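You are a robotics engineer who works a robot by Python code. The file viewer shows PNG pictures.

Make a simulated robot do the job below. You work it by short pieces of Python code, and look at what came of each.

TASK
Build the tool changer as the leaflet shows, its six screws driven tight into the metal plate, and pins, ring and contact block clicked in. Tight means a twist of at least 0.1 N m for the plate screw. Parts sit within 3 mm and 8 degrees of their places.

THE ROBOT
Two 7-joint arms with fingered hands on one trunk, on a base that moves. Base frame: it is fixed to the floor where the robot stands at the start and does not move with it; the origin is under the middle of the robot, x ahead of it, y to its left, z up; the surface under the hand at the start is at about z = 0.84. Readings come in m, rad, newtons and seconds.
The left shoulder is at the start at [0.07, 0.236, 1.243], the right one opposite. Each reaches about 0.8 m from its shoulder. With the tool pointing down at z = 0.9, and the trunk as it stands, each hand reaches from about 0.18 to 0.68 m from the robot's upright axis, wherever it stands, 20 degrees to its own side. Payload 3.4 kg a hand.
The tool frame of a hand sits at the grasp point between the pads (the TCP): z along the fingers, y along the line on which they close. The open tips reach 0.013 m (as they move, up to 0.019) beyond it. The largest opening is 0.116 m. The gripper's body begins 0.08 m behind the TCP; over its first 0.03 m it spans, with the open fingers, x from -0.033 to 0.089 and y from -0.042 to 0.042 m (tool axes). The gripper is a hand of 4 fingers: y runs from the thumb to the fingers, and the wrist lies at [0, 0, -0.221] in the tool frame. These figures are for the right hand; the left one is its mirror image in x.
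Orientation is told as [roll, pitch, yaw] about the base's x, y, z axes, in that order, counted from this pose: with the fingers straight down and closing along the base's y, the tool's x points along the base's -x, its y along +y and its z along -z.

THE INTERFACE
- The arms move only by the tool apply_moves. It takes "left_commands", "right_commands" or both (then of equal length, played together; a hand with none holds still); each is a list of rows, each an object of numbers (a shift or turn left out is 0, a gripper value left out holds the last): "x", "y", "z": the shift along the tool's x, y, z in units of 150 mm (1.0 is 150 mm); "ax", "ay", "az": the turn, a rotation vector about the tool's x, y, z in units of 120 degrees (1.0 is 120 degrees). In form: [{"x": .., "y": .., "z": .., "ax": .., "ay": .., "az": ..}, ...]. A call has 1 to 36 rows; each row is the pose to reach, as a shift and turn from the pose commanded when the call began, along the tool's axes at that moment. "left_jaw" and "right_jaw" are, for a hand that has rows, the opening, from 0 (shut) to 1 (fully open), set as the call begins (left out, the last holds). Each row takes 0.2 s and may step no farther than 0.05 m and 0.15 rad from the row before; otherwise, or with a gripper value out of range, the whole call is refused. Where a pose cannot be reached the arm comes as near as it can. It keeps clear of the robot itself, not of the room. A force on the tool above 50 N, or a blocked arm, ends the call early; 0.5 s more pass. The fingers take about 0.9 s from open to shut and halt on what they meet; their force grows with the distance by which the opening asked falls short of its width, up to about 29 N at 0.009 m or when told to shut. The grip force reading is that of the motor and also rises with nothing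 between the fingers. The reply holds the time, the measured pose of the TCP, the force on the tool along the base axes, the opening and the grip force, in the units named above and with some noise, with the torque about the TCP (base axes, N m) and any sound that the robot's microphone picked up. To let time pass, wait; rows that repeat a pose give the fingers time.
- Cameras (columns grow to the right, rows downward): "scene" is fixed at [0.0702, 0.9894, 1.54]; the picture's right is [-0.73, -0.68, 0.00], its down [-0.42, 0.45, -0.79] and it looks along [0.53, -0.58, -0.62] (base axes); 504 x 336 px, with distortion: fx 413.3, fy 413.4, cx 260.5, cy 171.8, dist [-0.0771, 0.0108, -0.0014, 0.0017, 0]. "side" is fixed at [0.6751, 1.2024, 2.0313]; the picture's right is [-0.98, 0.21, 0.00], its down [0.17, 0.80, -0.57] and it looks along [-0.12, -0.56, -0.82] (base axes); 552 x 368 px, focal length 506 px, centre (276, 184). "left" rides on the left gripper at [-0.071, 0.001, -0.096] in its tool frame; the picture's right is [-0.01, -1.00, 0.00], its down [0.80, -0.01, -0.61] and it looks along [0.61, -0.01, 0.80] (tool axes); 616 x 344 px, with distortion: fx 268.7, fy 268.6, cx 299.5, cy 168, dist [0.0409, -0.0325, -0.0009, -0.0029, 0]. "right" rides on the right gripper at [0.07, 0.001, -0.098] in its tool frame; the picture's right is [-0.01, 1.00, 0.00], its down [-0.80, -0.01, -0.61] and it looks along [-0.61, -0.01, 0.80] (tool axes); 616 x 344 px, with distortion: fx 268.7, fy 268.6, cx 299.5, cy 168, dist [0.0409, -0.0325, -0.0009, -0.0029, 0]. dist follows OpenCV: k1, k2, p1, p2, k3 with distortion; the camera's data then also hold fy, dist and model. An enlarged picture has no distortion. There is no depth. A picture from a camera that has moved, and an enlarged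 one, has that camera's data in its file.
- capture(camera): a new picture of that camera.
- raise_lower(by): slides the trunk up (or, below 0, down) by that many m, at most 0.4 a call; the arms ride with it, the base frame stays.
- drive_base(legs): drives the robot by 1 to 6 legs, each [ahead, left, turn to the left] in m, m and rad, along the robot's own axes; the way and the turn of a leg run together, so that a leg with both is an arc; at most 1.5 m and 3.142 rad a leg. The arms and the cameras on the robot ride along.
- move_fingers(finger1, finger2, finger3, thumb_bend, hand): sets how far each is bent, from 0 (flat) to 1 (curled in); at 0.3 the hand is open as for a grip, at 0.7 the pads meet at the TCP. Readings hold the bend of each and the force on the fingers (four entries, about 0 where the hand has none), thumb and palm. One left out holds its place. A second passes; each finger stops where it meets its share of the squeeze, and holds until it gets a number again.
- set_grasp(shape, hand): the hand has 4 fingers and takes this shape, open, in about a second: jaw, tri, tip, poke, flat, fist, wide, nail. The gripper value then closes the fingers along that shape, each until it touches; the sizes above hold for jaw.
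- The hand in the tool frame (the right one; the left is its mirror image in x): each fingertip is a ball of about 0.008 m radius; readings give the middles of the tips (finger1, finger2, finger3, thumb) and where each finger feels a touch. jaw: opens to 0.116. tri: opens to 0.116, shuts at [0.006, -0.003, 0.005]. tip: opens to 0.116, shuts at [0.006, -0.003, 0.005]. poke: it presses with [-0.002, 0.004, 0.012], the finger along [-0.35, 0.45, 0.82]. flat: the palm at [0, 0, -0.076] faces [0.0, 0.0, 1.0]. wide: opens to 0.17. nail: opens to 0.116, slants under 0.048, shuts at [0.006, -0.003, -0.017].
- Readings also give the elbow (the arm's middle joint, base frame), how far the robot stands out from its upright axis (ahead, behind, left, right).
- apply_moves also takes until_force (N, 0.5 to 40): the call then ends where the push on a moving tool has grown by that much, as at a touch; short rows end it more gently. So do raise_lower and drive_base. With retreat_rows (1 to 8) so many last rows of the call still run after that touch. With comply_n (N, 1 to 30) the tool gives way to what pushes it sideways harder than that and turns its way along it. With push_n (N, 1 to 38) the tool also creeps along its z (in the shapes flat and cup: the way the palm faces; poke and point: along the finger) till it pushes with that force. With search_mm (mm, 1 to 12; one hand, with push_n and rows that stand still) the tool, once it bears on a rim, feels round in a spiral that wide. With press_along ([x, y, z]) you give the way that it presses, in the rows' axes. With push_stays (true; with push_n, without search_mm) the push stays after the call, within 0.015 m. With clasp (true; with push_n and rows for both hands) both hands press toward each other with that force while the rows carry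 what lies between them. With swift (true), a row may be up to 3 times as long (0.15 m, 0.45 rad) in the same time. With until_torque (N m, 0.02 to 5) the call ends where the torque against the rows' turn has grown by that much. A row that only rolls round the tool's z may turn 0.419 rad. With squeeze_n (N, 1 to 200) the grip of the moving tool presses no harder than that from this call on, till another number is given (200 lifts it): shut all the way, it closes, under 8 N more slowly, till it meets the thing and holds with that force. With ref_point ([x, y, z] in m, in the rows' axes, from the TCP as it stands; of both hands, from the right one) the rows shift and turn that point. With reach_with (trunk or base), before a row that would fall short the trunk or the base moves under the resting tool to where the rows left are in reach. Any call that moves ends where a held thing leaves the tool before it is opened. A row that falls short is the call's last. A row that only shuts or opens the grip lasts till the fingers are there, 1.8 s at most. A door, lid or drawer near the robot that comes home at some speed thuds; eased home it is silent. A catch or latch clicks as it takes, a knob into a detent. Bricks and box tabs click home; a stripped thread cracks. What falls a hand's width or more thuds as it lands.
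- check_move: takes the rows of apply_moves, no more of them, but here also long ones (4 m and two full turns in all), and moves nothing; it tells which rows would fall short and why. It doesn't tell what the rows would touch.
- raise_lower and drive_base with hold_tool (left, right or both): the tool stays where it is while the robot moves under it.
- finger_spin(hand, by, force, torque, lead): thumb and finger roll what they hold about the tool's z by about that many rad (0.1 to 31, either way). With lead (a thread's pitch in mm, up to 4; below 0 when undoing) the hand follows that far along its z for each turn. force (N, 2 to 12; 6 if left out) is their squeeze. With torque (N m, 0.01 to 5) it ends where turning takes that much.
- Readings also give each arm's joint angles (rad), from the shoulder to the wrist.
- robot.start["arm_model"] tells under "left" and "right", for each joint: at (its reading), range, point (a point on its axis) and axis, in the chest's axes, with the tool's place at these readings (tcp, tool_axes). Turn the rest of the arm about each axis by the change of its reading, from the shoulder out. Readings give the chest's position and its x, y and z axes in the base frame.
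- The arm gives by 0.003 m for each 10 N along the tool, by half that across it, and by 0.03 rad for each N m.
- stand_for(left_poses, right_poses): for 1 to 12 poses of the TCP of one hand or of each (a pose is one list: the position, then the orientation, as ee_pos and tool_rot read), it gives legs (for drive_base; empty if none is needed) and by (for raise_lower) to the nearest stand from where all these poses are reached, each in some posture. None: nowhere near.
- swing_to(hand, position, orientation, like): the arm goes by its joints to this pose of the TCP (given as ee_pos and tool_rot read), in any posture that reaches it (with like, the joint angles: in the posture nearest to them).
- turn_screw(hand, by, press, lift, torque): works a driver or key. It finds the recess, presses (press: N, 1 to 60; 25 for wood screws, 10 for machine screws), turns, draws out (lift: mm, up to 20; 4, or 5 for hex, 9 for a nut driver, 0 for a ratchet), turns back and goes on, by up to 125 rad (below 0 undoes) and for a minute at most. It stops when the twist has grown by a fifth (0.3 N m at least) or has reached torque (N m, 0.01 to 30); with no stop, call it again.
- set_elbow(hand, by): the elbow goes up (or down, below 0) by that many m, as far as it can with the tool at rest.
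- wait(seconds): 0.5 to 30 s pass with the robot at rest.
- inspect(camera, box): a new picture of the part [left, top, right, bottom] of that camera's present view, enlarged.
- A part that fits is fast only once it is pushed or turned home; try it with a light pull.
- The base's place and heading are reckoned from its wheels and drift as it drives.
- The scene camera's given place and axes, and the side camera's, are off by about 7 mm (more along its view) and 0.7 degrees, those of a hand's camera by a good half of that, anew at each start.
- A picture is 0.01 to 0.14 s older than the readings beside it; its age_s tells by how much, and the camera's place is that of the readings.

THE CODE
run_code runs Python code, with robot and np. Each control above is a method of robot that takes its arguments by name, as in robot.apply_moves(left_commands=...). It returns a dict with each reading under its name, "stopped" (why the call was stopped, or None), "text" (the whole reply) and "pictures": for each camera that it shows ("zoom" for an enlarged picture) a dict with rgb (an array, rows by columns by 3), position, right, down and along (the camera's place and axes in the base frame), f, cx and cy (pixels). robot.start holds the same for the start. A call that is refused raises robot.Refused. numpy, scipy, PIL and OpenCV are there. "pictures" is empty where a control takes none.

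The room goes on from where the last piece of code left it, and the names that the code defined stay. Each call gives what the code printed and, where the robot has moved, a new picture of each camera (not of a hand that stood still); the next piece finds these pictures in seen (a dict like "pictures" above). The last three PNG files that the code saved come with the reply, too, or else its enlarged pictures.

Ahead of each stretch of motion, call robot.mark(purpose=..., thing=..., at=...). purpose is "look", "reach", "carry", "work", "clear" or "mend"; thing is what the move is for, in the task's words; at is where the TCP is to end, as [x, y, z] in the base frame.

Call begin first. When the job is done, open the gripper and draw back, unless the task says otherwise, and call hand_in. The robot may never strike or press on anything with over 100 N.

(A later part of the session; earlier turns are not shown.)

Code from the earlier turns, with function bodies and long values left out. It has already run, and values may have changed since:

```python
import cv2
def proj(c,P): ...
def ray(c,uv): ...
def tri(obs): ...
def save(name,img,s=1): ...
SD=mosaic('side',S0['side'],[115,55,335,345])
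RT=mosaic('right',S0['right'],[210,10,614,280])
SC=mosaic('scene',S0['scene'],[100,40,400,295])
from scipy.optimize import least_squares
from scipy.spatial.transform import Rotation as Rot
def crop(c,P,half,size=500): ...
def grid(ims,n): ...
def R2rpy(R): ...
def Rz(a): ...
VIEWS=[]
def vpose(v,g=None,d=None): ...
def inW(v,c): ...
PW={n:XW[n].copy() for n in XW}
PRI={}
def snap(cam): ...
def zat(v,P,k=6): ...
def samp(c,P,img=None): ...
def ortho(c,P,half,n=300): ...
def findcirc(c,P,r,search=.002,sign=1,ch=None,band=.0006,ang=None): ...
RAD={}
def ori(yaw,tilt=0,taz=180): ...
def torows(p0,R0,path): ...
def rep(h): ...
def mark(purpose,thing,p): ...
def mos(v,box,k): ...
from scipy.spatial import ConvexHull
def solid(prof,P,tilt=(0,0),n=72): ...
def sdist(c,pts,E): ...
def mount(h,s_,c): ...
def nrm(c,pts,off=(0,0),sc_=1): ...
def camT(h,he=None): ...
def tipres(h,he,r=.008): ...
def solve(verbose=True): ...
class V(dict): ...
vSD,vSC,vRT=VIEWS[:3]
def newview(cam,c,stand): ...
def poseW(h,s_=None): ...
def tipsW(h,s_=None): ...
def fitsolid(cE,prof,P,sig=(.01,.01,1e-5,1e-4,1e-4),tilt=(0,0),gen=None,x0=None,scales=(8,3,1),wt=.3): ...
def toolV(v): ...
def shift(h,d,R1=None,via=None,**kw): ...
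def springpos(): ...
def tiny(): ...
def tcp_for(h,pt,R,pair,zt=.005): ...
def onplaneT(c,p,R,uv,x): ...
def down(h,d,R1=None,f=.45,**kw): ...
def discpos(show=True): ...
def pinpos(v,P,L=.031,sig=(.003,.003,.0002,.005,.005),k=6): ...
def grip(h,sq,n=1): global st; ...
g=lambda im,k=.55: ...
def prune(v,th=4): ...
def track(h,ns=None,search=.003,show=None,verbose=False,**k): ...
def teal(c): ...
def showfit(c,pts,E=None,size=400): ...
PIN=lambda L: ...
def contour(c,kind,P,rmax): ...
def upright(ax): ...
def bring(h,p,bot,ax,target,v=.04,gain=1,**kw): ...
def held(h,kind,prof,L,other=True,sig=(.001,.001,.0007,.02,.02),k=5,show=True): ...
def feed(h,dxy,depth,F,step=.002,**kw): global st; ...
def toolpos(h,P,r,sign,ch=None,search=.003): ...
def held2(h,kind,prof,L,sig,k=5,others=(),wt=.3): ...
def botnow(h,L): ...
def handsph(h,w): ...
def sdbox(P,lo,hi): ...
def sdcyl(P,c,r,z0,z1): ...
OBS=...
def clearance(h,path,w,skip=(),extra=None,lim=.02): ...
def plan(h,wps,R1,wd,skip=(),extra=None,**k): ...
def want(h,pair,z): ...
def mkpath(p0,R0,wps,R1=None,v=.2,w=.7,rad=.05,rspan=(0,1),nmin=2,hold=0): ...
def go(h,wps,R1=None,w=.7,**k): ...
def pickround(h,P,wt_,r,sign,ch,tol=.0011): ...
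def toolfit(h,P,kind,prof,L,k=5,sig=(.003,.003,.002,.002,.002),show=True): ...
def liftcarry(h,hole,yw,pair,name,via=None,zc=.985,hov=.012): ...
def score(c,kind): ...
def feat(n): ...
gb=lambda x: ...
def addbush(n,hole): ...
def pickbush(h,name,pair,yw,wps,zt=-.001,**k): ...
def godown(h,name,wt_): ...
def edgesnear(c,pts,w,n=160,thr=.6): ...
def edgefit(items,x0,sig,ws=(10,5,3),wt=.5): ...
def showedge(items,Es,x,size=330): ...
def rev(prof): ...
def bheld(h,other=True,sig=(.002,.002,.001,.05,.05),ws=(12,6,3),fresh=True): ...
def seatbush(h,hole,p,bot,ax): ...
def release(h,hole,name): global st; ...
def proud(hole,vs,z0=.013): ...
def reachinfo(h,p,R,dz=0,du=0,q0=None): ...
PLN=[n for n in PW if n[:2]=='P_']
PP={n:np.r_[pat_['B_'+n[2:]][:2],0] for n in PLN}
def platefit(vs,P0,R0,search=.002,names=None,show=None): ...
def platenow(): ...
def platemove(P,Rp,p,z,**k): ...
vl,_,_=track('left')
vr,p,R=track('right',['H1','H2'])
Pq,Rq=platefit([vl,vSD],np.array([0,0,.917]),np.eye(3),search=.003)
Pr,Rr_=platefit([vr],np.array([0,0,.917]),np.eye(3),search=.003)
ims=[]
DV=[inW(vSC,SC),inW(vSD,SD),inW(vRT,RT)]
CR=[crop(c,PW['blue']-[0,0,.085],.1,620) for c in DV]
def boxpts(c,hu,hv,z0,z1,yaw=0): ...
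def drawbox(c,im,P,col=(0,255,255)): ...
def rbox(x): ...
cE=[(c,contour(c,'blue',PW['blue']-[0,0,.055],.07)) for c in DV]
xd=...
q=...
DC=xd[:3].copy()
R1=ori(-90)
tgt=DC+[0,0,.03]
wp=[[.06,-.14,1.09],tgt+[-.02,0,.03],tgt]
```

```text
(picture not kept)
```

```python
p,R=poseW('left'); R1=ori(90); tgt=np.array([-.042,.099,.9127]); wp=[tgt+[0,.012,.03],tgt]
plan('left',wp,R1,.003,rad=.03)
mark('mend','metal plate',tgt-[0,.007,0])
go('left',wp,R1,rad=.03,width=.003,v=.15)
FIXH=['H1','H2']
def platestate(extra=()):
    Pq,Rq=platefit([vSD]+list(extra),np.array([0,.0005,.9177]),Rz(-.4),search=.002)
    off={n[2:]:np.round((Pq+Rq@PP[n]-PP[n])[:2]*1000,1).tolist() for n in PLN if n[2]=='s'}; print('  ',off); return Pq,Rq
Pq,Rq=platestate()
vl=snap('left'); p,R=toolV(vl); Pl,Rl=platefit([vl],Pq,Rq,search=.003); print('tool by plate',(p+Pq-Pl)*1000)
c=zat(vl,[-.04,.065,.91],4); save('a.png',g(c['rgb'],.7))
```

```text
clearance {'fixture': (4.7, 1.0, -6), 'pinL': (14.8, 1.0, -29)}
   7 rows every row is in reach
left t 172.2 W [-41.3  97.3 913.6] rpy [-0.14  0.09 89.81] F [-0.7 -0.5 -0.3] T [0.03 0.   0.  ] w 0.0043 ff [0.0, 0.0, 0.0, 0.0, 0.1, 0.0] stop None
   tips [[-18.7, 10.1, 3.7], [18.7, 9.9, 3.2], [19.7, -10.8, 4.4], [-19.4, -9.7, 5.3]] q [0.812, 0.433, -1.623, 1.717, -2.328, 1.333, 1.408] elbow [-0.11  0.38  1.23] chest z 1.4052
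   > left joints allow a turn about the tool's z of: [4.712, -2.094]
   > stops so far: 1, the hardest at 62 N
  plate [  0.32   1.59 918.97] rpy [ 0.13  0.19 -0.82] [('ssFR', 0.2), ('ssNR', 1.2), ('ssFM', 0.3), ('ssFL', 0.5), ('ssNL', 14.2), ('sbFR', 0.6), ('sbNR', 1.0), ('sbFL', 0.1)]
   {'sFR': [-0.5, 1.0], 'sNR': [-0.4, 2.2], 'sFM': [0.3, 1.0], 'sNM': [0.3, 2.2], 'sFL': [1.1, 1.0], 'sNL': [1.1, 2.2]}
  plate [ -0.47   0.64 917.48] rpy [ 0.07 -0.08 -0.81] [('lsNM', 0.0), ('lsNL', 0.1), ('lbNL', 0.1)]
tool by plate [-40.4601  98.2811 915.136 ]
at 172 s; pictures: scene, left, side, a.png
```

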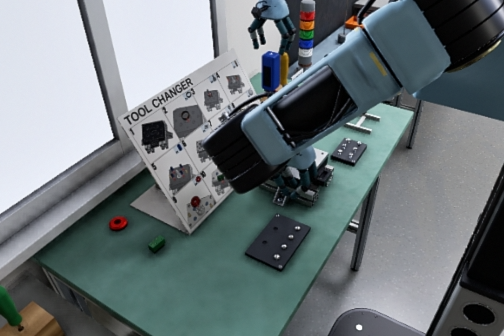

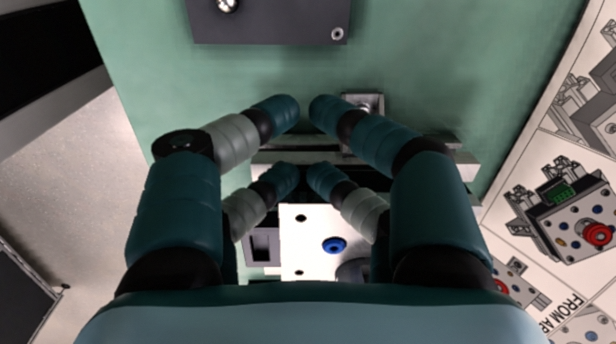

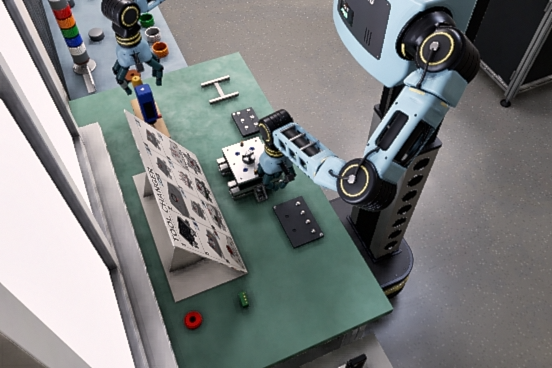

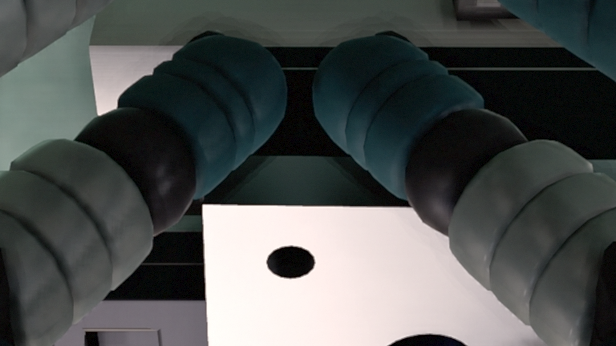

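```python
def plate2d(vs,z=.9176,show=True):
    obs=[]
    for v in vs:
        for n in PLN:
            if n[2]=='p': continue
            P=np.array([0,.0003,z])+PP[n]; c=zat(v,P,6)
            if c is None: continue
            f=findcirc(c,P,RAD[n[:3]],.0025,1)
            if f and f['inl']>.75 and abs(f['r']-RAD[n[:3]])<.0004: obs.append((n,f['P']))
    f=least_squares(lambda x:np.concatenate([((Rz(x[2])@PP[n])[:2]+x[:2]/1000-P[:2])*1e4 for n,P in obs]),[0,0,0],loss='cauchy'); x=f.x
    print('  plate2d',np.round(x,2),len(obs),{n[2:]:np.round((Rz(x[2])@PP[n]-PP[n])[:2]*1000+x[:2],1).tolist() for n in PLN if n[2]=='s'}); return x
plate2d([vSD])
p,R=poseW('left')
st=robot.apply_moves(left_commands=torows(p,R,[(p+[0,-.002,-.001],R),(p+[0,-.0035,-.001],R)]+[(p+[0,-.0035-.0005*k,-.001],R) for k in range(1,7)]),until_force=3); rep('left')
plate2d([vSD]); vl=snap('left'); c=zat(vl,[-.04,.065,.91],4); save('a.png',g(c['rgb'],.7))
```

```text
plate2d [ 0.08  0.75 -0.89] 6 {'sFR': [-0.8, 0.1], 'sNR': [-0.8, 1.4], 'sFM': [0.1, 0.1], 'sNM': [0.1, 1.4], 'sFL': [0.9, 0.1], 'sNL': [0.9, 1.4]}
left t 174.0 W [-42.8  93.5 912.4] rpy [-0.03  0.16 89.74] F [-0.8 -0.7 -0.7] T [ 0.01 -0.04 -0.01] w 0.0043 ff [0.1, 0.1, 0.1, 0.0, 0.0, 0.1] stop None
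   tips [[-18.7, 10.1, 3.7], [19.6, 8.8, 3.9], [19.7, -10.8, 4.4], [-19.4, -9.7, 5.3]] q [0.808, 0.417, -1.625, 1.709, -2.334, 1.335, 1.415] elbow [-0.11  0.38  1.22] chest z 1.4052
   > left joints allow a turn about the tool's z of: [4.712, -2.094]
   > stops so far: 1, the hardest at 62 N
  plate2d [ 0.08  0.75 -0.88] 6 {'sFR': [-0.8, 0.1], 'sNR': [-0.7, 1.4], 'sFM': [0.1, 0.1], 'sNM': [0.1, 1.4], 'sFL': [0.9, 0.1], 'sNL': [0.9, 1.4]}
at 174 s; pictures: scene, left, side, a.png
```

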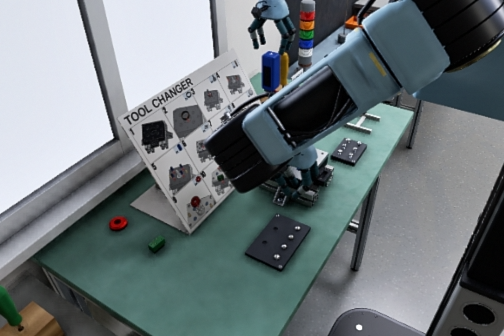

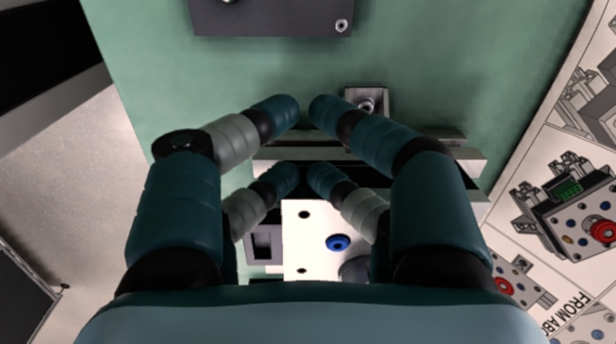

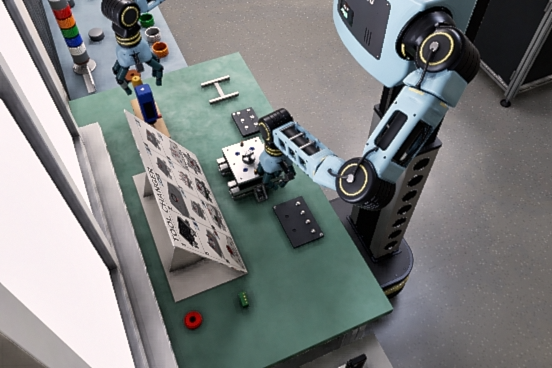

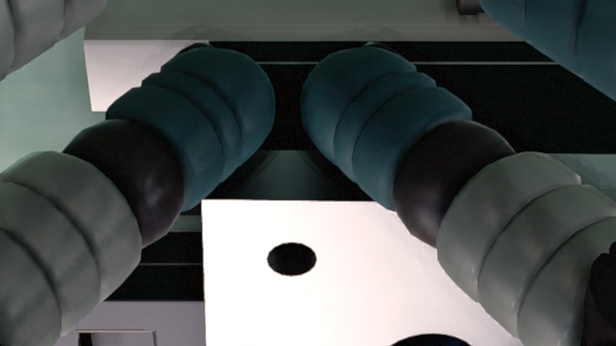

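```python
p,R=poseW('left')
st=robot.apply_moves(left_commands=torows(p,R,[(p+[0,-.0005*k,0],R) for k in range(1,6)]),until_force=3); rep('left')
plate2d([vSD]); tiny()
```

```text
left t 175.4 W [-43.2  91.1 911.6] rpy [-0.1   0.17 89.83] F [-0.2  0.4  0.1] T [-0.04 -0.02 -0.01] w 0.0043 ff [0.0, 0.2, 0.2, 0.1, 0.0, 0.0] stop stopped in row 5 (left hand): the force on the tool changed by as much as was asked; the commanded pose now lies on the row's line, as far along as the tool got
   tips [[-18.7, 10.1, 3.7], [19.6, 8.8, 3.9], [19.7, -10.8, 4.4], [-19.4, -9.7, 5.3]] q [0.806, 0.412, -1.627, 1.702, -2.335, 1.333, 1.415] elbow [-0.11  0.38  1.22] chest z 1.4052
   > left joints allow a turn about the tool's z of: [4.712, -2.094]
   > stops so far: 1, the hardest at 62 N
   > stopped in row 5 (left hand): the force on the tool changed by as much as was asked; the commanded pose now lies on the row's line, as far along as the tool got
  plate2d [ 0.24  0.12 -0.57] 7 {'sFR': [-0.3, -0.3], 'sNR': [-0.3, 0.5], 'sFM': [0.2, -0.3], 'sNM': [0.2, 0.5], 'sFL': [0.8, -0.3], 'sNL': [0.8, 0.5]}
at 175 s; pictures: scene, side, t.png
```

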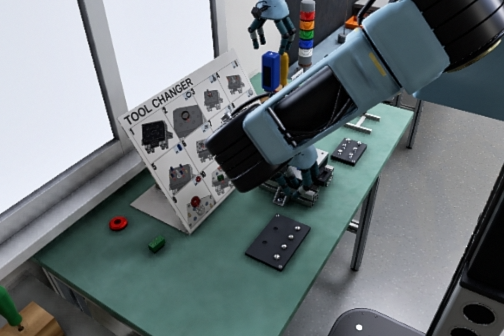

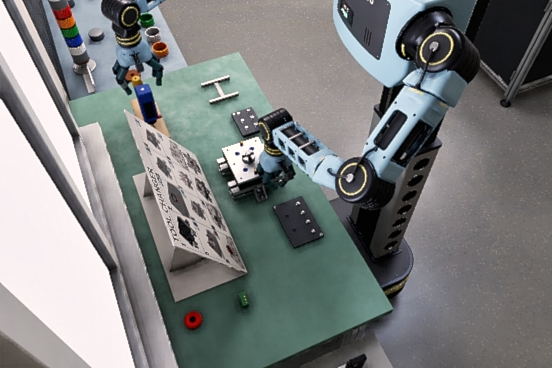

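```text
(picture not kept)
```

```python
p,R=poseW('left')
st=robot.apply_moves(left_commands=torows(p,R,[(p+[0,-.0008,0],R),(p+[-.0006,-.001,0],R),(p+[-.0012,-.001,0],R)])); rep('left')
plate2d([vSD]); tiny()
```

```text
left t 176.3 W [-43.7  90.8 912. ] rpy [-0.11  0.15 89.87] F [0.4 0.4 0.1] T [ 0.02 -0.05  0.01] w 0.004 ff [0.0, 0.3, 0.6, 0.0, 0.0, 0.0] stop None
   tips [[-18.7, 10.1, 3.7], [19.6, 8.8, 3.9], [19.7, -10.8, 4.4], [-19.4, -9.7, 5.3]] q [0.806, 0.41, -1.627, 1.703, -2.337, 1.335, 1.417] elbow [-0.11  0.38  1.22] chest z 1.4052
   > left_touch: [-, [0.0259, 0.01, 0.0032], [0.0259, -0.013, -0.0015], -]
   > left joints allow a turn about the tool's z of: [4.712, -2.094]
   > stops so far: 1, the hardest at 62 N
  plate2d [ 0.23  0.12 -0.56] 7 {'sFR': [-0.3, -0.3], 'sNR': [-0.3, 0.5], 'sFM': [0.2, -0.3], 'sNM': [0.2, 0.5], 'sFL': [0.8, -0.3], 'sNL': [0.8, 0.5]}
at 176 s; pictures: scene, side, t.png
```

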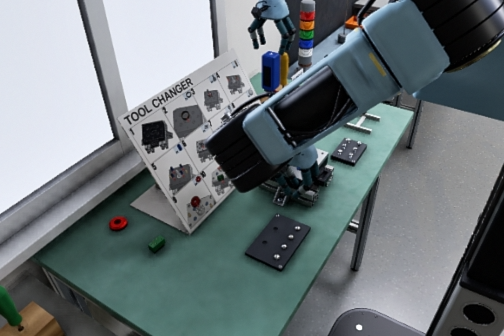

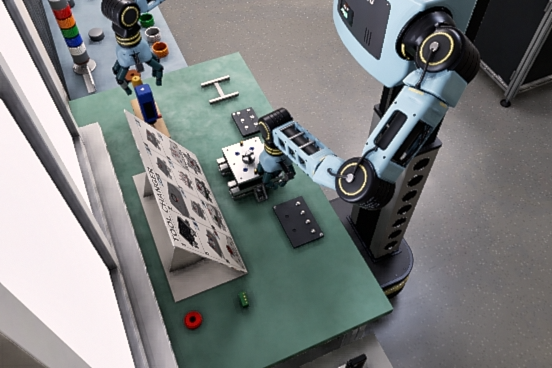

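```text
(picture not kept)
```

```python
p,R=poseW('left')
st=robot.apply_moves(left_commands=torows(p,R,[(p+[0,-.001,0],R),(p+[-.0005,-.0015,0],R),(p+[-.0012,-.0015,0],R)])); rep('left')
plate2d([vSD]); tiny()
```

```text
left t 177.1 W [-44.1  90.8 911.2] rpy [-0.12  0.2  89.7 ] F [ 0.9  2.6 -0.4] T [-0.12  0.03  0.02] w 0.004 ff [0.0, 0.0, 0.0, 0.1, 0.0, 0.0] stop None
   tips [[-18.7, 10.1, 3.7], [19.6, 8.8, 3.9], [19.7, -10.8, 4.4], [-19.4, -9.7, 5.3]] q [0.805, 0.408, -1.627, 1.705, -2.339, 1.339, 1.422] elbow [-0.11  0.37  1.22] chest z 1.4052
   > left joints allow a turn about the tool's z of: [4.712, -1.92]
   > stops so far: 1, the hardest at 62 N
  plate2d [ 0.28  0.1  -0.5 ] 7 {'sFR': [-0.2, -0.3], 'sNR': [-0.2, 0.5], 'sFM': [0.3, -0.3], 'sNM': [0.3, 0.5], 'sFL': [0.8, -0.3], 'sNL': [0.8, 0.5]}
at 177 s; pictures: scene, side, t.png
```

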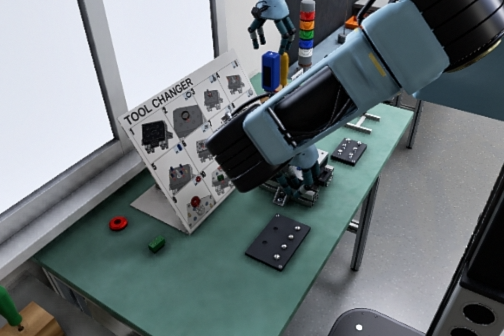

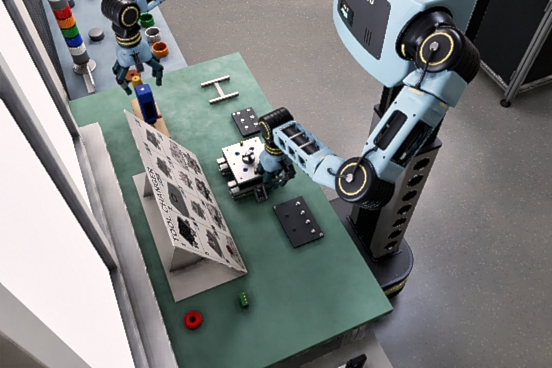

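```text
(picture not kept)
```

```python
p,R=poseW('left'); tgt=np.array([-.03,.205,1.03])
mark('clear','metal plate',tgt)
go('left',[p+[0,.02,.004],tgt],ori(85),rad=.02,quiet=True,width=.003)
def drvfit(v,x0,sig):
    c=zat(v,x0[:3]-[0,0,.03],2.2); E=contour(c,'blue',x0[:3]-[0,0,.04],.08)
    x,q=fitsolid([(c,E)],None,None,x0=x0,sig=sig,gen=rbox,scales=(15,5,1.5)); save('a.png',showfit(c,rbox(x),E,360)); return x,q
vr=snap('right'); p,R=toolV(vr)
x,q=drvfit(vr,xd,[.003,.003,.001,1e-5,1e-5,1e-5,.03,1e-5,.003,.003]); print(x*1000,q,'tool',R.T@(x[:3]-p)*1000,np.degrees(R2rpy(R)))
```

```text
[ 207.4705 -225.3703 1065.7532   19.9925   20.4921  108.3464   -4.885     5.1136   -4.7384   -6.9659] [0.82] tool [ 0.4709  3.3162 25.9618] [  0.1411   0.0641 -90.1299]
at 179 s; pictures: scene, left, side, a.png
```

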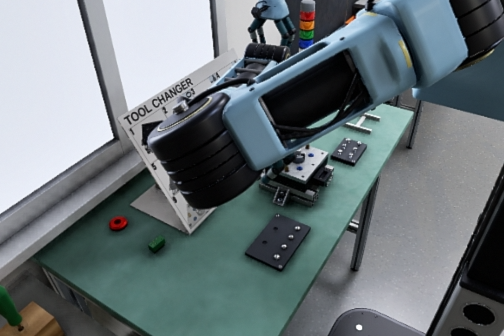

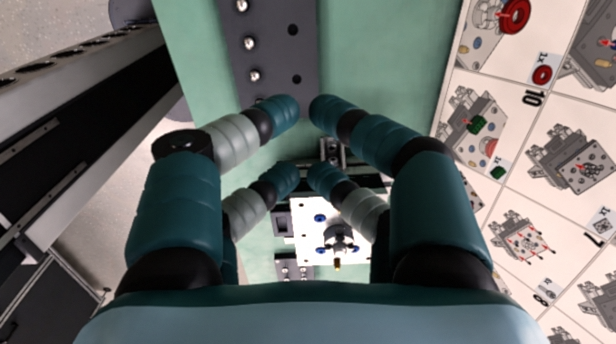

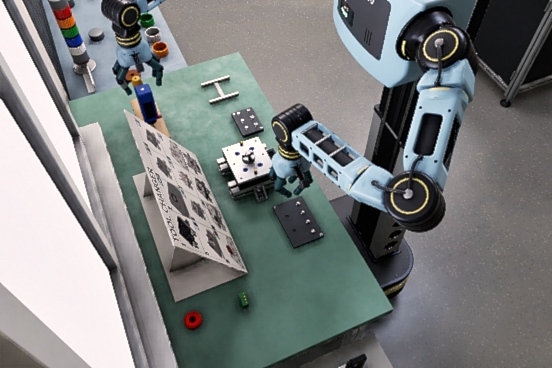

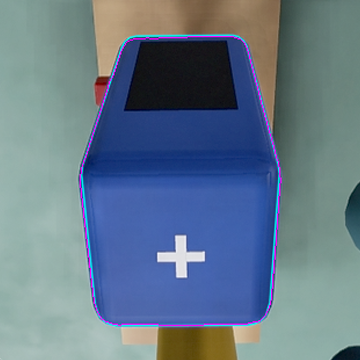

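```python
mark('reach','electric driver',DC-[0,0,.076])
down('right',R@[0,.0037,.0265+.060],v=.1,f=.7,quiet=True)
vr=snap('right'); p,R=toolV(vr); x0=xd.copy()
x,q=drvfit(vr,x0,[.003,.003,.001,1e-5,1e-5,1e-5,.03,1e-5,.003,.003]); print(x*1000,q,'tool',R.T@(x[:3]-p)*1000,p)
```

```text
[ 207.9401 -220.6332 1067.5402   19.9907   20.4933  108.3465   30.6734    5.1132   -0.1996   -6.4072] [0.19] tool [  3.8488  -1.8445 -61.9155] [ 0.2099 -0.2246  1.0056]
at 181 s; pictures: scene, right, side, a.png
```

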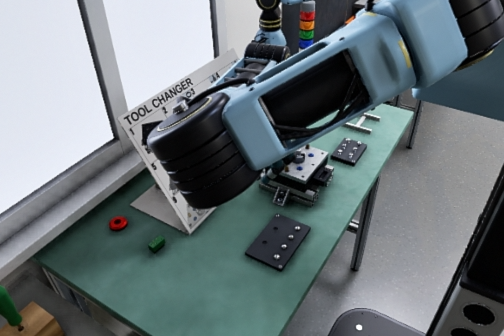

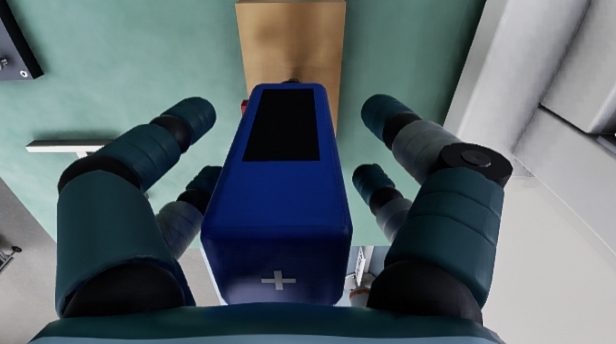

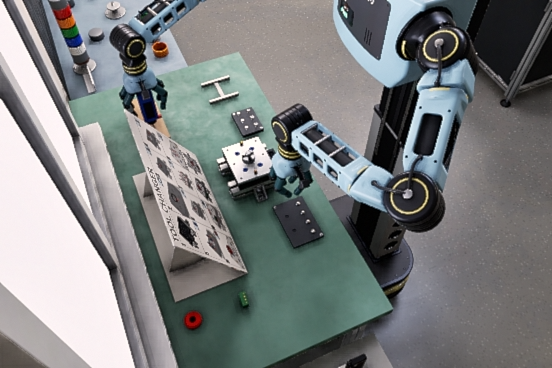

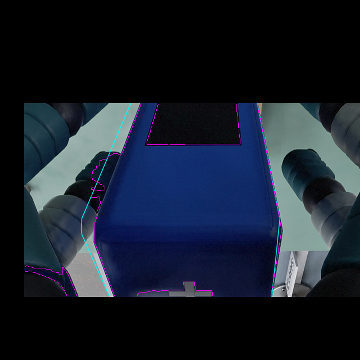

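```python
def drvedge(v,x0,sig,ws=(16,8,3)):
    c=mos(v,[150,40,420,320],3); items=[(c,rbox)]
    x,Es,q=edgefit(items,x0,sig,ws); showedge(items,Es,x,420); return x,q
x0=xd.copy(); x0[4]=.020; x0[:3]=p+R@[0,-.002,-.0605]
x,q=drvedge(vr,x0,[.003,.003,.002,1e-5,1e-5,1e-5,.03,1e-5,.003,.003]); print(x*1000,q,'tool',R.T@(x[:3]-p)*1000)
```

```text
[ 208.6572 -223.942  1066.7344   19.9909   19.9998  108.3463    0.1809    5.1136   -2.6723   -8.0007] [106] tool [  0.5443  -1.1178 -61.1007]
at 181 s; pictures: a.png
```

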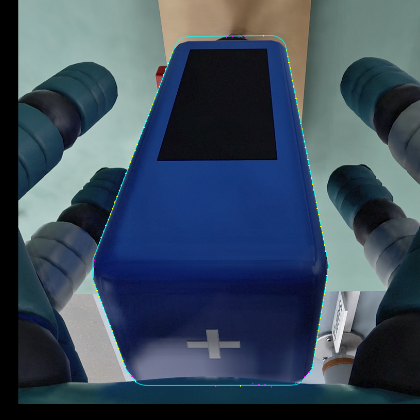

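```python
feed('right',(R@[.0003,-.0006,0])[:2],.022,3,step=.003); tiny()
```

```text
right t 183.2 W [ 208.3 -226.2  990.1] rpy [  0.15  -0.15 -90.17] F [-0.7 -0.3  1. ] T [-0.01  0.    0.04] w 0.0646 ff [0.3, 1.2, 1.2, 0.0, 0.4, 0.0] stop stopped in row 9 (right hand): the force on the tool changed by as much as was asked; the commanded pose now lies on the row's line, as far along as the tool got
   tips [[19.0, 39.9, 4.9], [-19.4, 40.1, 5.2], [-19.3, -40.9, 4.8], [18.1, -39.5, 4.3]] q [1.11, 0.515, -1.335, 0.852, 1.262, -1.306, 0.318] elbow [-0.08 -0.29  1.3 ] chest z 1.4063
   > right_touch: [[0.0176, 0.0199, -0.0728], [-0.0197, 0.0216, -0.0734], [-0.0186, -0.021, -0.0727], [0.0162, -0.0224, -0.073]]
   > right joints allow a turn about the tool's z of: [2.793, -3.316]
   > stops so far: 1, the hardest at 62 N
   > stopped in row 9 (right hand): the force on the tool changed by as much as was asked; the commanded pose now lies on the row's line, as far along as the tool got
at 183 s; pictures: scene, right, side, t.png
```

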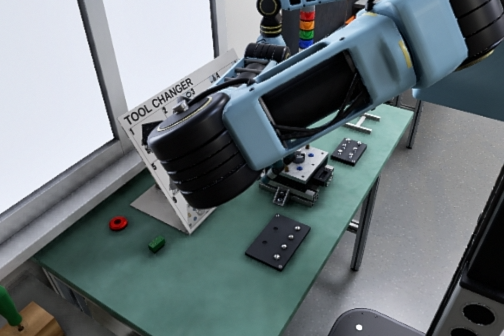

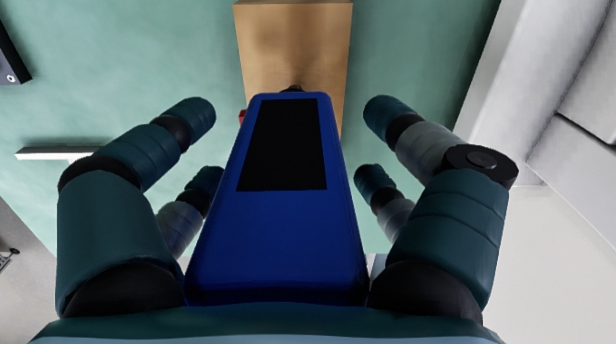

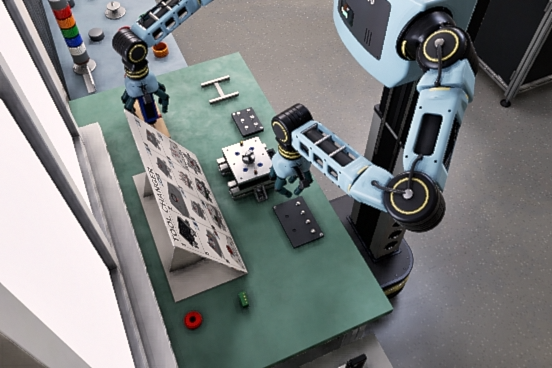

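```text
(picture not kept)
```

```python
shift('right',[0,-.0012,0],quiet=True)
grip('right',200,n=2)
pD,RD=poseW('right'); tiny()
```

```text
right t 186.1 W [ 207.8 -226.8  989.4] rpy [  0.16  -0.13 -90.08] F [0.  0.6 0.5] T [0.03 0.01 0.04] w 0.0404 ff [5.1, 4.6, 3.8, 0.0, 5.7, 0.0] stop None
   tips [[19.2, 27.6, 3.9], [-18.8, 28.1, 3.4], [-18.7, -26.6, 3.4], [19.2, -27.7, 4.1]] q [1.107, 0.52, -1.333, 0.857, 1.262, -1.306, 0.318] elbow [-0.08 -0.29  1.3 ] chest z 1.4063
   > left_mean force: [-0.28, 0.04, 0.07]
   > right_mean force: [-0.02, 0.24, 0.68]
   > right_touch: [[0.017, 0.0202, 0.004], [-0.0188, 0.0216, 0.0039], [-0.018, -0.0202, 0.004], [0.0159, -0.0215, 0.0039]]
   > stops so far: 1, the hardest at 62 N
at 186 s; pictures: scene, right, side, t.png
```

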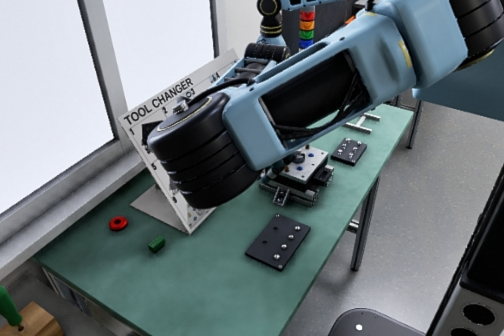

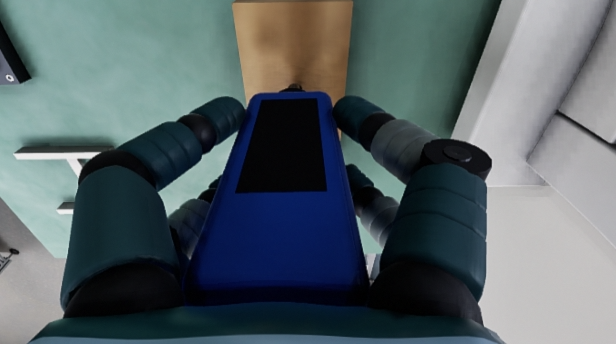

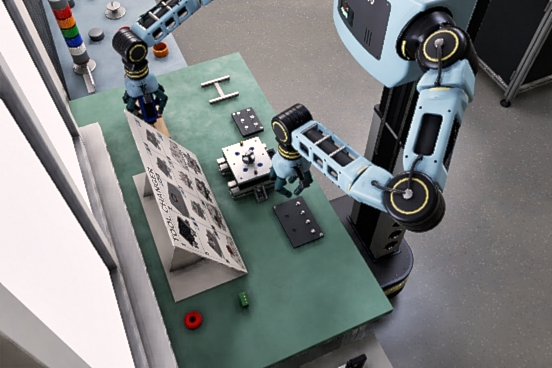

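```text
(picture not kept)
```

```python
print(st['right_finger_force'])
st=robot.wait(seconds=.6); rep('right'); print(st['right_finger_force']); tiny()
```

```text
8.9
right t 186.7 W [ 207.9 -226.6  989.4] rpy [  0.17  -0.07 -90.08] F [ 0.3 -0.2  0.6] T [ 0.08 -0.02  0.01] w 0.0399 ff [9.5, 9.0, 7.9, 0.0, 9.9, 0.0] stop None
   tips [[19.4, 26.5, 4.4], [-19.2, 26.9, 4.4], [-19.2, -25.8, 4.0], [18.4, -26.3, 4.6]] q [1.107, 0.52, -1.333, 0.857, 1.264, -1.304, 0.316] elbow [-0.08 -0.29  1.3 ] chest z 1.4063
   > left_mean force: [0.11, -0.17, -0.19]
   > right_mean force: [-0.04, 0.5, 0.02]
   > right_touch: [[0.0168, 0.0212, 0.0035], [-0.019, 0.0219, 0.0039], [-0.018, -0.021, 0.0039], [0.0157, -0.0206, 0.0041]]
   > stops so far: 1, the hardest at 62 N
13.7
at 187 s; pictures: scene, side, t.png
```

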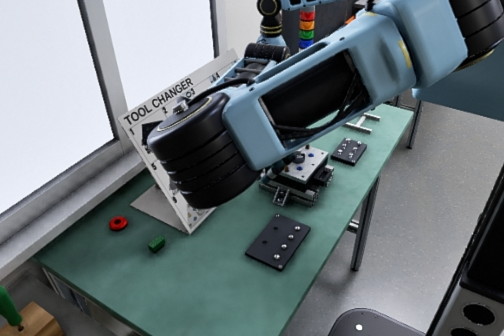

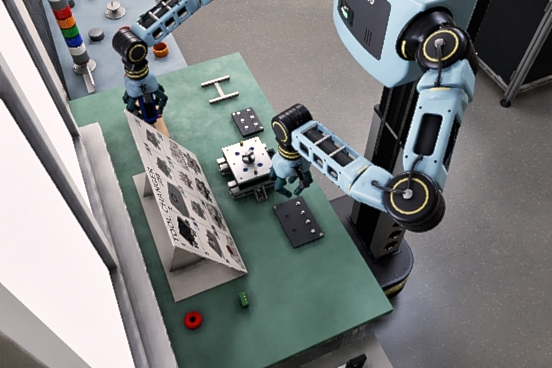

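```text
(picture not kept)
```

```python
OBS.pop('blue')
p,R=poseW('right'); R1=ori(0); S1_=PW['S_FL']; print({n:np.round(PW[n]*1000,1) for n in PW if n[:2]=='S_'})
tgt=np.r_[S1_[:2],1.03]; wp=[p+[0,0,.115],[.1,-.2,1.095],tgt+[0,0,.03],tgt]
DRVX=[(0,0,z,.003) for z in np.linspace(.07,.144,8)]+[(0,0,.045,.015)]+[(0,0,z,.028) for z in(-.04,0,.02)]
plan('right',wp,R1,.04,rad=.035,rspan=(.25,.95),extra=DRVX,skip=())
mark('carry','electric driver',tgt)
go('right',wp,R1,v=.17,rad=.035,rspan=(.25,.95)); print(st['right_finger_force'])
vr=snap('right'); p,R=toolV(vr); tip=p+R@[0,0,.135]
ims=[g(crop(zat(v,tip,5),tip,.03,400)['rgb'],.8) for v in (vr,vSD,vSC)]; save('a.png',np.hstack(ims))
```

```text
{'S_FR': array([ -53.7, -221.8,  862.6]), 'S_NR': array([ -85.7, -222. ,  862.2]), 'S_FM': array([ -53.9, -190.2,  862.4]), 'S_NM': array([ -85.7, -189.9,  862.4]), 'S_FL': array([ -53.7, -157.8,  862.5]), 'S_NL': array([ -85.7, -157.8,  862.3])}
  clearance {'table': (1.6, 0.0, 144), 'block': (-36.3, 0.07, 133)}
   17 rows every row is in reach
right t 190.7 W [ -54.9 -160.3 1028.3] rpy [-0.3   0.2  -0.21] F [ 0.7  0.4 -3.4] T [-0.02  0.05 -0.01] w 0.0383 ff [22.1, 23.8, 24.2, 0.0, 22.6, 0.1] stop None
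   tips [[19.4, 23.8, 4.1], [-18.8, 26.1, 4.1], [-19.0, -24.9, 3.6], [19.2, -23.9, 2.5]] q [0.946, 1.157, -1.496, 2.276, 1.049, -1.365, -0.417] elbow [-0.2  -0.42  1.33] chest z 1.4065
   > right_touch: [[0.0161, 0.0202, 0.0044], [-0.0191, 0.0206, 0.0039], [-0.0174, -0.0211, 0.0032], [0.0163, -0.021, 0.0031]]
   > right joints allow a turn about the tool's z of: [3.491, -2.618]
   > stops so far: 1, the hardest at 62 N
28.9
at 191 s; pictures: scene, right, side, a.png
```

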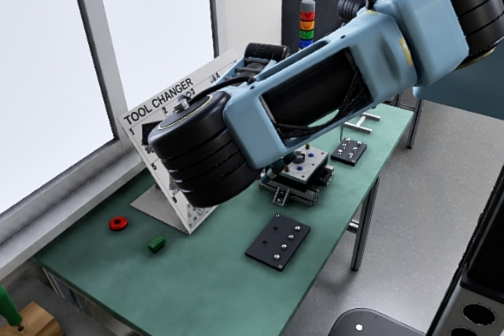

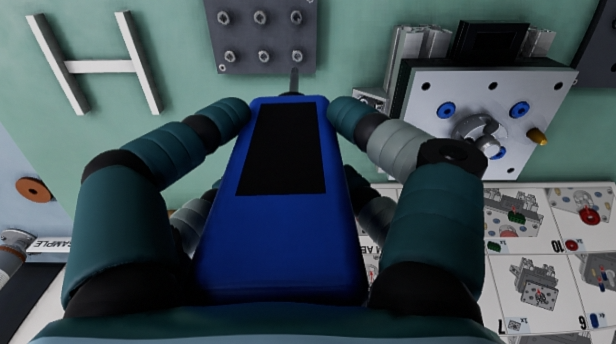

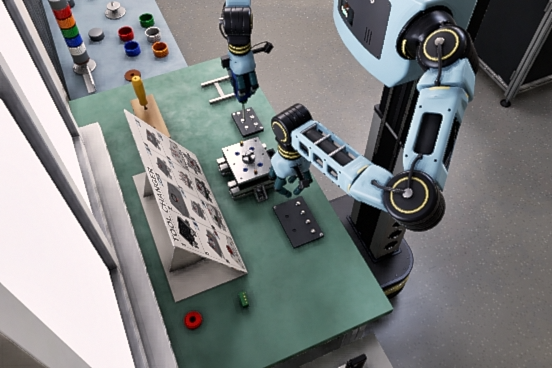

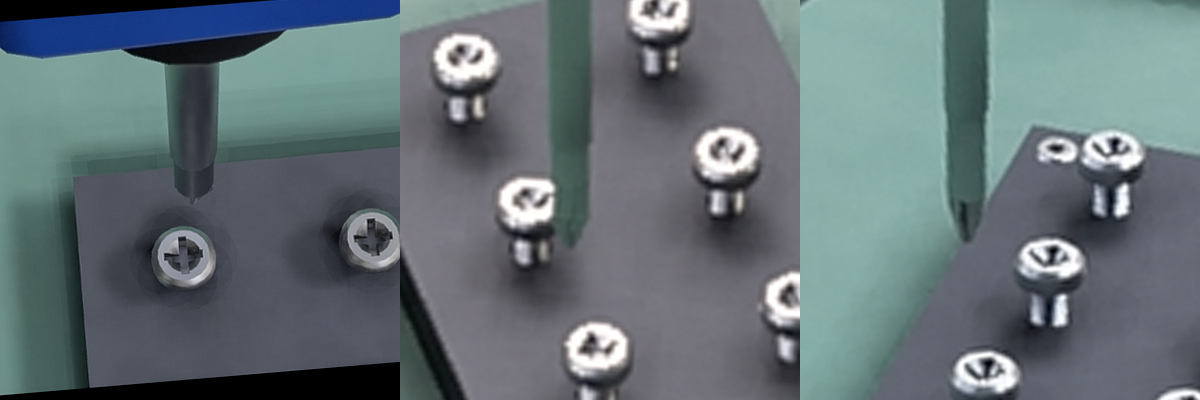

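```python
_feat2=feat
def feat(n):
    if n[:2]=='S_': return .0039,-1
    if n[:2]=='Q_': return .0033,1
    return _feat2(n)
SCR=[n for n in PW if n[:2]=='S_']
x2=plate2d([vSD,vSC])
def setQ(x2):
    global QN; QN=[]; k=len([n for n in PW if n[:2]=='Q_'])//6
    for n in PLN:
        if n[2]=='s':
            nn='Q_%s%d'%(n[2:],k); PW[nn]=Rz(x2[2])@PP[n]+[x2[0]/1000,x2[1]/1000,.9176]; PRI[nn]=(PW[nn].copy(),np.array([.00015,.00015,.0003])); QN.append(nn)
setQ(x2)
vr,p,R=track('right',SCR+QN,show='b.png',mininl=.55,verbose=1)
ims=[crop(zat(v,tip,5),tip,.03,400) for v in (vr,vSD,vSC)]
vr0=VIEWS[vr['id']-1]
cs3=[crop(zat(v,tip,5),tip,.03,400) for v in (vr0,vSD,vSC)]
# pixel in the first crop -> ray in the camera frame -> corrected pose
dcam=vpose(vr0)[1]@ray(cs3[0],(194,203))[0]; pr,Rr=vpose(vr); dW=Rr.T@dcam
cfake=dict(position=pr,right=np.cross(dW,[0,0,1.])/np.linalg.norm(np.cross(dW,[0,0,1.])),along=dW,f=1000,cx=0,cy=0); cfake['down']=np.cross(dW,cfake['right'])
T3,e=tri([(cfake,(0,0)),(cs3[1],(170,248)),(cs3[2],(168,241))]); TIP=R.T@(T3-p); print(T3*1000,e*1000,'tool',TIP*1000)
print({n:np.round(PW[n]*1000,1).tolist() for n in SCR})
```

```text
plate2d [ 0.25  0.11 -0.49] 14 {'sFR': [-0.2, -0.3], 'sNR': [-0.2, 0.5], 'sFM': [0.2, -0.3], 'sNM': [0.3, 0.5], 'sFL': [0.7, -0.3], 'sNL': [0.7, 0.5]}
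pat [ 42.98  53.96  21.98  30.98  53.97 907.38] 
heL [-1.6  6.6 -9.1 -5.2  3.1 -1.6] heR [ 4.3  2.1 -4.7 -3.6  0.5 -2.5] 
stand [0.5677 0.3402 0.     0.0001 0.0005 0.2172]
116 right 6 rms 0.17 [] [ 1.3  0.6  1.1  1.4 -0.6 -0.3]
  seen right 6 [ -53.46 -160.03 1029.51] [-0.23  0.15 -0.22] d [ 1.3  0.6  1.1  1.4 -0.6 -0.3]
[ -50.8271 -160.0597  885.1908] [0.7024 0.4696 0.2797] tool [ -3.0139   0.5511 144.3137]
{'S_FR': [-53.7, -221.8, 862.8], 'S_NR': [-85.7, -222.0, 862.3], 'S_FM': [-53.9, -190.1, 862.6], 'S_NM': [-85.8, -189.8, 862.6], 'S_FL': [-53.6, -157.7, 862.8], 'S_NL': [-85.7, -157.8, 862.5]}
at 191 s; pictures: b.png
```

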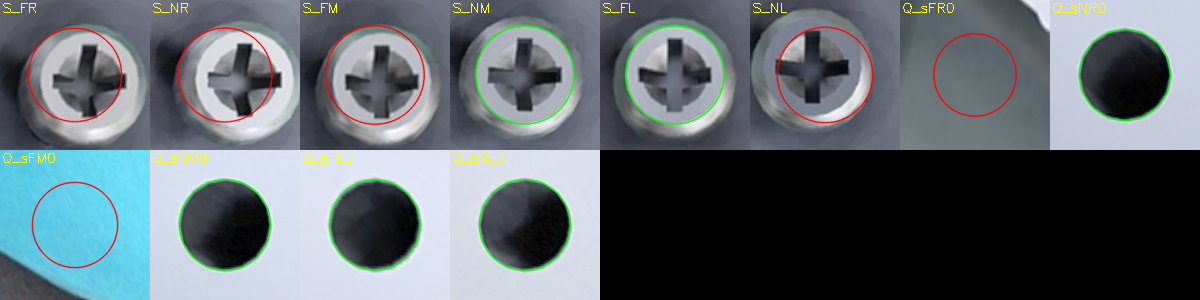

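```python
T2,e=tri([(cs3[1],(170,248)),(cs3[2],(168,241))]); print(T2*1000,e*1000,R.T@(T2-p)*1000)
TIP=R.T@((T2+T3)/2-p)
for v in VIEWS[-2:]:
    for n in SCR: v['obs'].pop(n,None)
SP={n[2:]:np.array([-.0538 if n[2]=='F' else -.0858,{'L':-.1579,'M':-.1899,'R':-.2219}[n[3]],.8626]) for n in SCR}
def tipnow(show=True,half=.018,extra=()):
    v,p,R=track('right',QN); t=p+R@TIP; print('  tip',np.round(t*1000,1))
    if show:
        ims=[]
        for u in (v,vSD,vSC)+tuple(extra):
            c=zat(u,t,6)
            if c is None: continue
            c=crop(c,t-[0,0,.004],half,260); im=g(c['rgb'],.8); cv2.drawMarker(im,tuple(np.round(proj(c,t)).astype(int).tolist()),(255,0,255),cv2.MARKER_CROSS,9,1); ims.append(im)
        save('a.png',np.hstack(ims))
    return t,p,R
mark('reach','screw',SP['FL']-R@TIP)
down('right',SP['FL']+[0,0,.005]-(p+R@TIP),ori(0),v=.06,quiet=True)
t,p,R=tipnow(); print((t-SP['FL'])*1000)
```

```text
[ -50.4764 -160.4304  885.0648] [0.0901 0.0901] [ -3.3664   0.1823 144.4402]
  seen right 4 [ -56.8  -156.91 1012.57] [ 0.02 -0.2   0.29] d [-0.   0.2 -0.7 -1.  -0.3 -0.8]
  tip [ -53.1 -156.5  868.2]
[0.6945 1.4171 5.6013]
at 192 s; pictures: scene, right, side, a.png
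```

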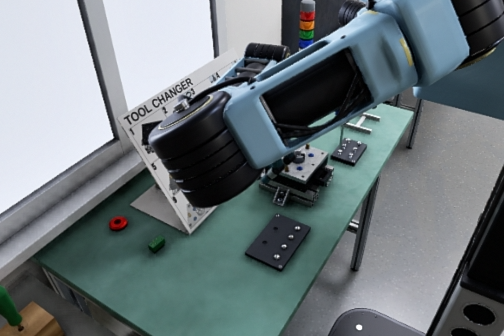

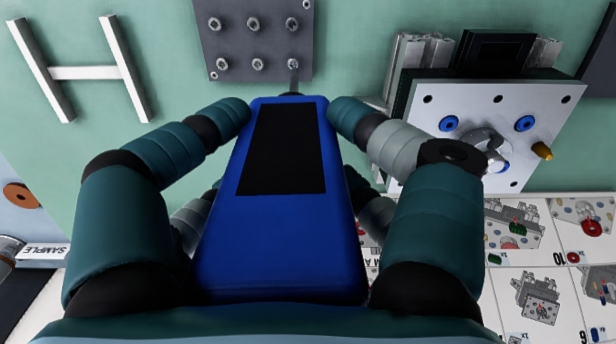

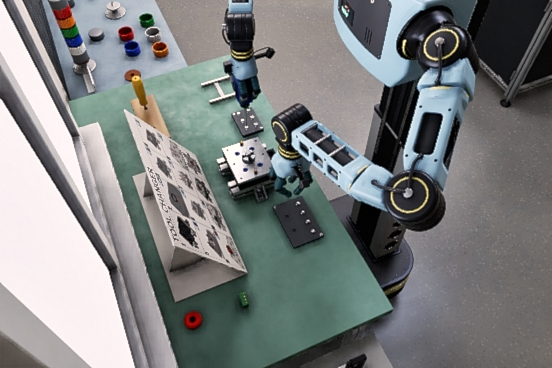

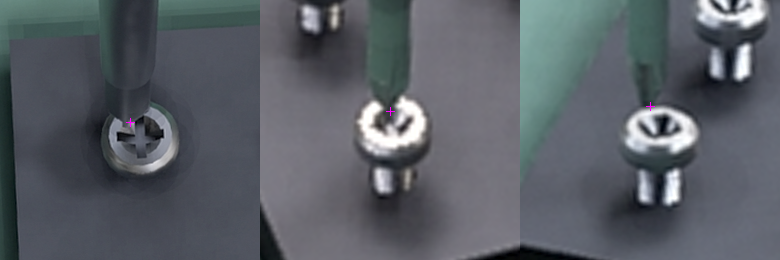

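```python
shift('right',[-.0005,-.001,0],quiet=True)
t,p,R=tipnow(show=False); print((t-SP['FL'])*1000)
mark('work','screw',p+[0,0,.012])
st=robot.turn_screw(hand='right',by=1,press=5,lift=20); rep('right')
t,p,R=tipnow(half=.028)
```

```text
seen right 4 [ -56.92 -157.   1012.73] [ 0.06 -0.23  0.3 ] d [ 0.1  0.  -0.5 -0.8 -0.2 -0.6]
  tip [ -53.2 -156.5  868.4]
[0.6361 1.4265 5.769 ]
right t 244.1 W [ -53.8 -155.4 1046.1] rpy [-0.05  0.39  0.26] F [ 0.2 -0.  -3.5] T [0.03 0.03 0.  ] w 0.0382 ff [23.5, 25.2, 27.0, 0.1, 20.5, 0.0] stop nothing hangs on the bit
   tips [[19.2, 23.0, 3.3], [-18.8, 26.1, 4.1], [-19.4, -26.2, 2.6], [20.4, -23.1, 2.2]] q [0.939, 1.155, -1.436, 2.3, 1.086, -1.415, -0.422] elbow [-0.2  -0.42  1.33] chest z 1.4065
   > left_mean force: [0.0, -0.18, 0.0]
   > right_mean force: [-0.06, -0.06, -3.23]
   > right_touch: [[0.0158, 0.0201, 0.0038], [-0.0187, 0.0209, 0.0039], [-0.0194, -0.021, 0.0027], [0.0162, -0.0193, 0.0023]]
   > stops so far: 1, the hardest at 62 N
   > turned: 0.0
  seen right 4 [ -52.9  -155.76 1046.15] [-0.07  0.35  0.28] d [ 1.  -0.2  0.1 -0.2 -0.7  0.3]
  tip [ -50.6 -155.6  901.8]
at 244 s; pictures: scene, right, side, a.png
```

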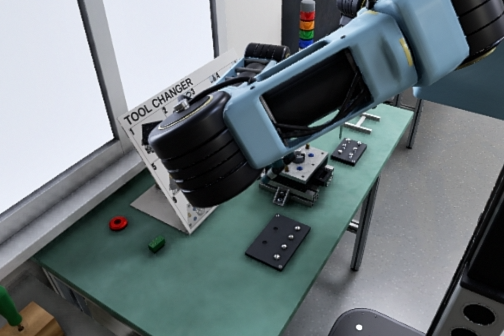

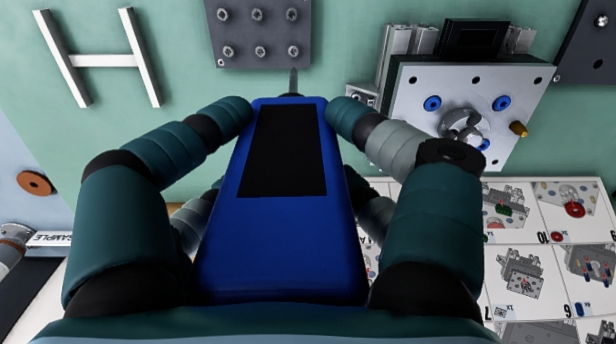

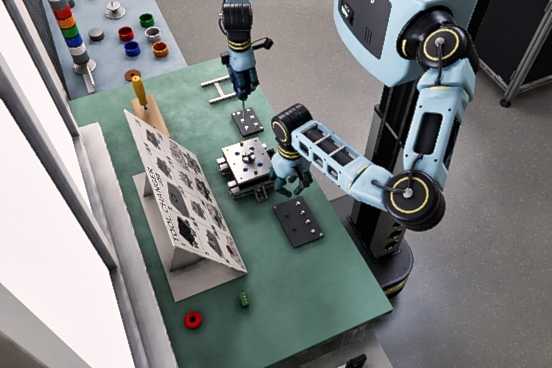

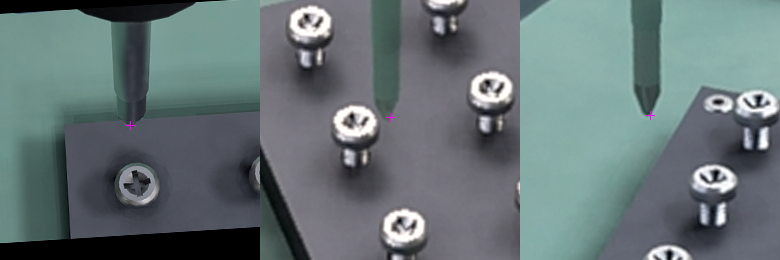

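```python
print('\n'.join(l for l in st['text'].split('\n') if not l.startswith('left')))
vr=VIEWS[-1]
c=zat(vr,t-[0,0,.015],6); c2=zat(vSC,t,6)
save('a.png',np.hstack([cv2.resize(g(c['rgb'],.7)[40:300,200:420],None,fx=2.5,fy=2.5,interpolation=cv2.INTER_CUBIC),g(crop(c2,t-[0,0,.01],.04,650)['rgb'],.8)]))
```

```text
t: 244.1
right_ee_pos: [0.5502, 0.1769, 1.0466]
right_tool_rot: [-0.001, 0.007, 0.223]
right_force: [0.2, 0.0, -3.5]
right_mean force: [-0.06, -0.06, -3.23]
right_wrist_torque: [0.02, 0.04, 0.0]
right_gripper_width: 0.0382
right_finger_force: 28.7
right_shape: jaw
right_bend: [0.6, 0.58, 0.58, 0.57]
right_finger forces: [23.5, 25.2, 27.0, 0.1, 20.5, 0.0]
right_fingertips: [[0.0192, 0.023, 0.0033], [-0.0188, 0.0261, 0.0041], [-0.0194, -0.0262, 0.0026], [0.0204, -0.0231, 0.0022]]
right_touch: [[0.0158, 0.0201, 0.0038], [-0.0187, 0.0209, 0.0039], [-0.0194, -0.021, 0.0027], [0.0162, -0.0193, 0.0023]]
right_joint angles: [0.939, 1.155, -1.436, 2.3, 1.086, -1.415, -0.422]
right_elbow: [0.4651, -0.1121, 1.329]
trunk travel left (down, up): [-0.914, 0.026]
robot x, y, heading: [0.1932, 0.3187, 0.202]
stands out: [0.393, 0.263, 0.491, 0.538]
chest position: [0.1921, 0.3193, 1.4065]
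chest axes: [[0.9794, 0.2017, -0.0023], [-0.2017, 0.9795, 0.0004], [0.0023, 0.0001, 1.0]]
stops so far: 1, the hardest at 62 N
turned: 0.0
stopped: nothing hangs on the bit
at 244 s; pictures: a.png
```

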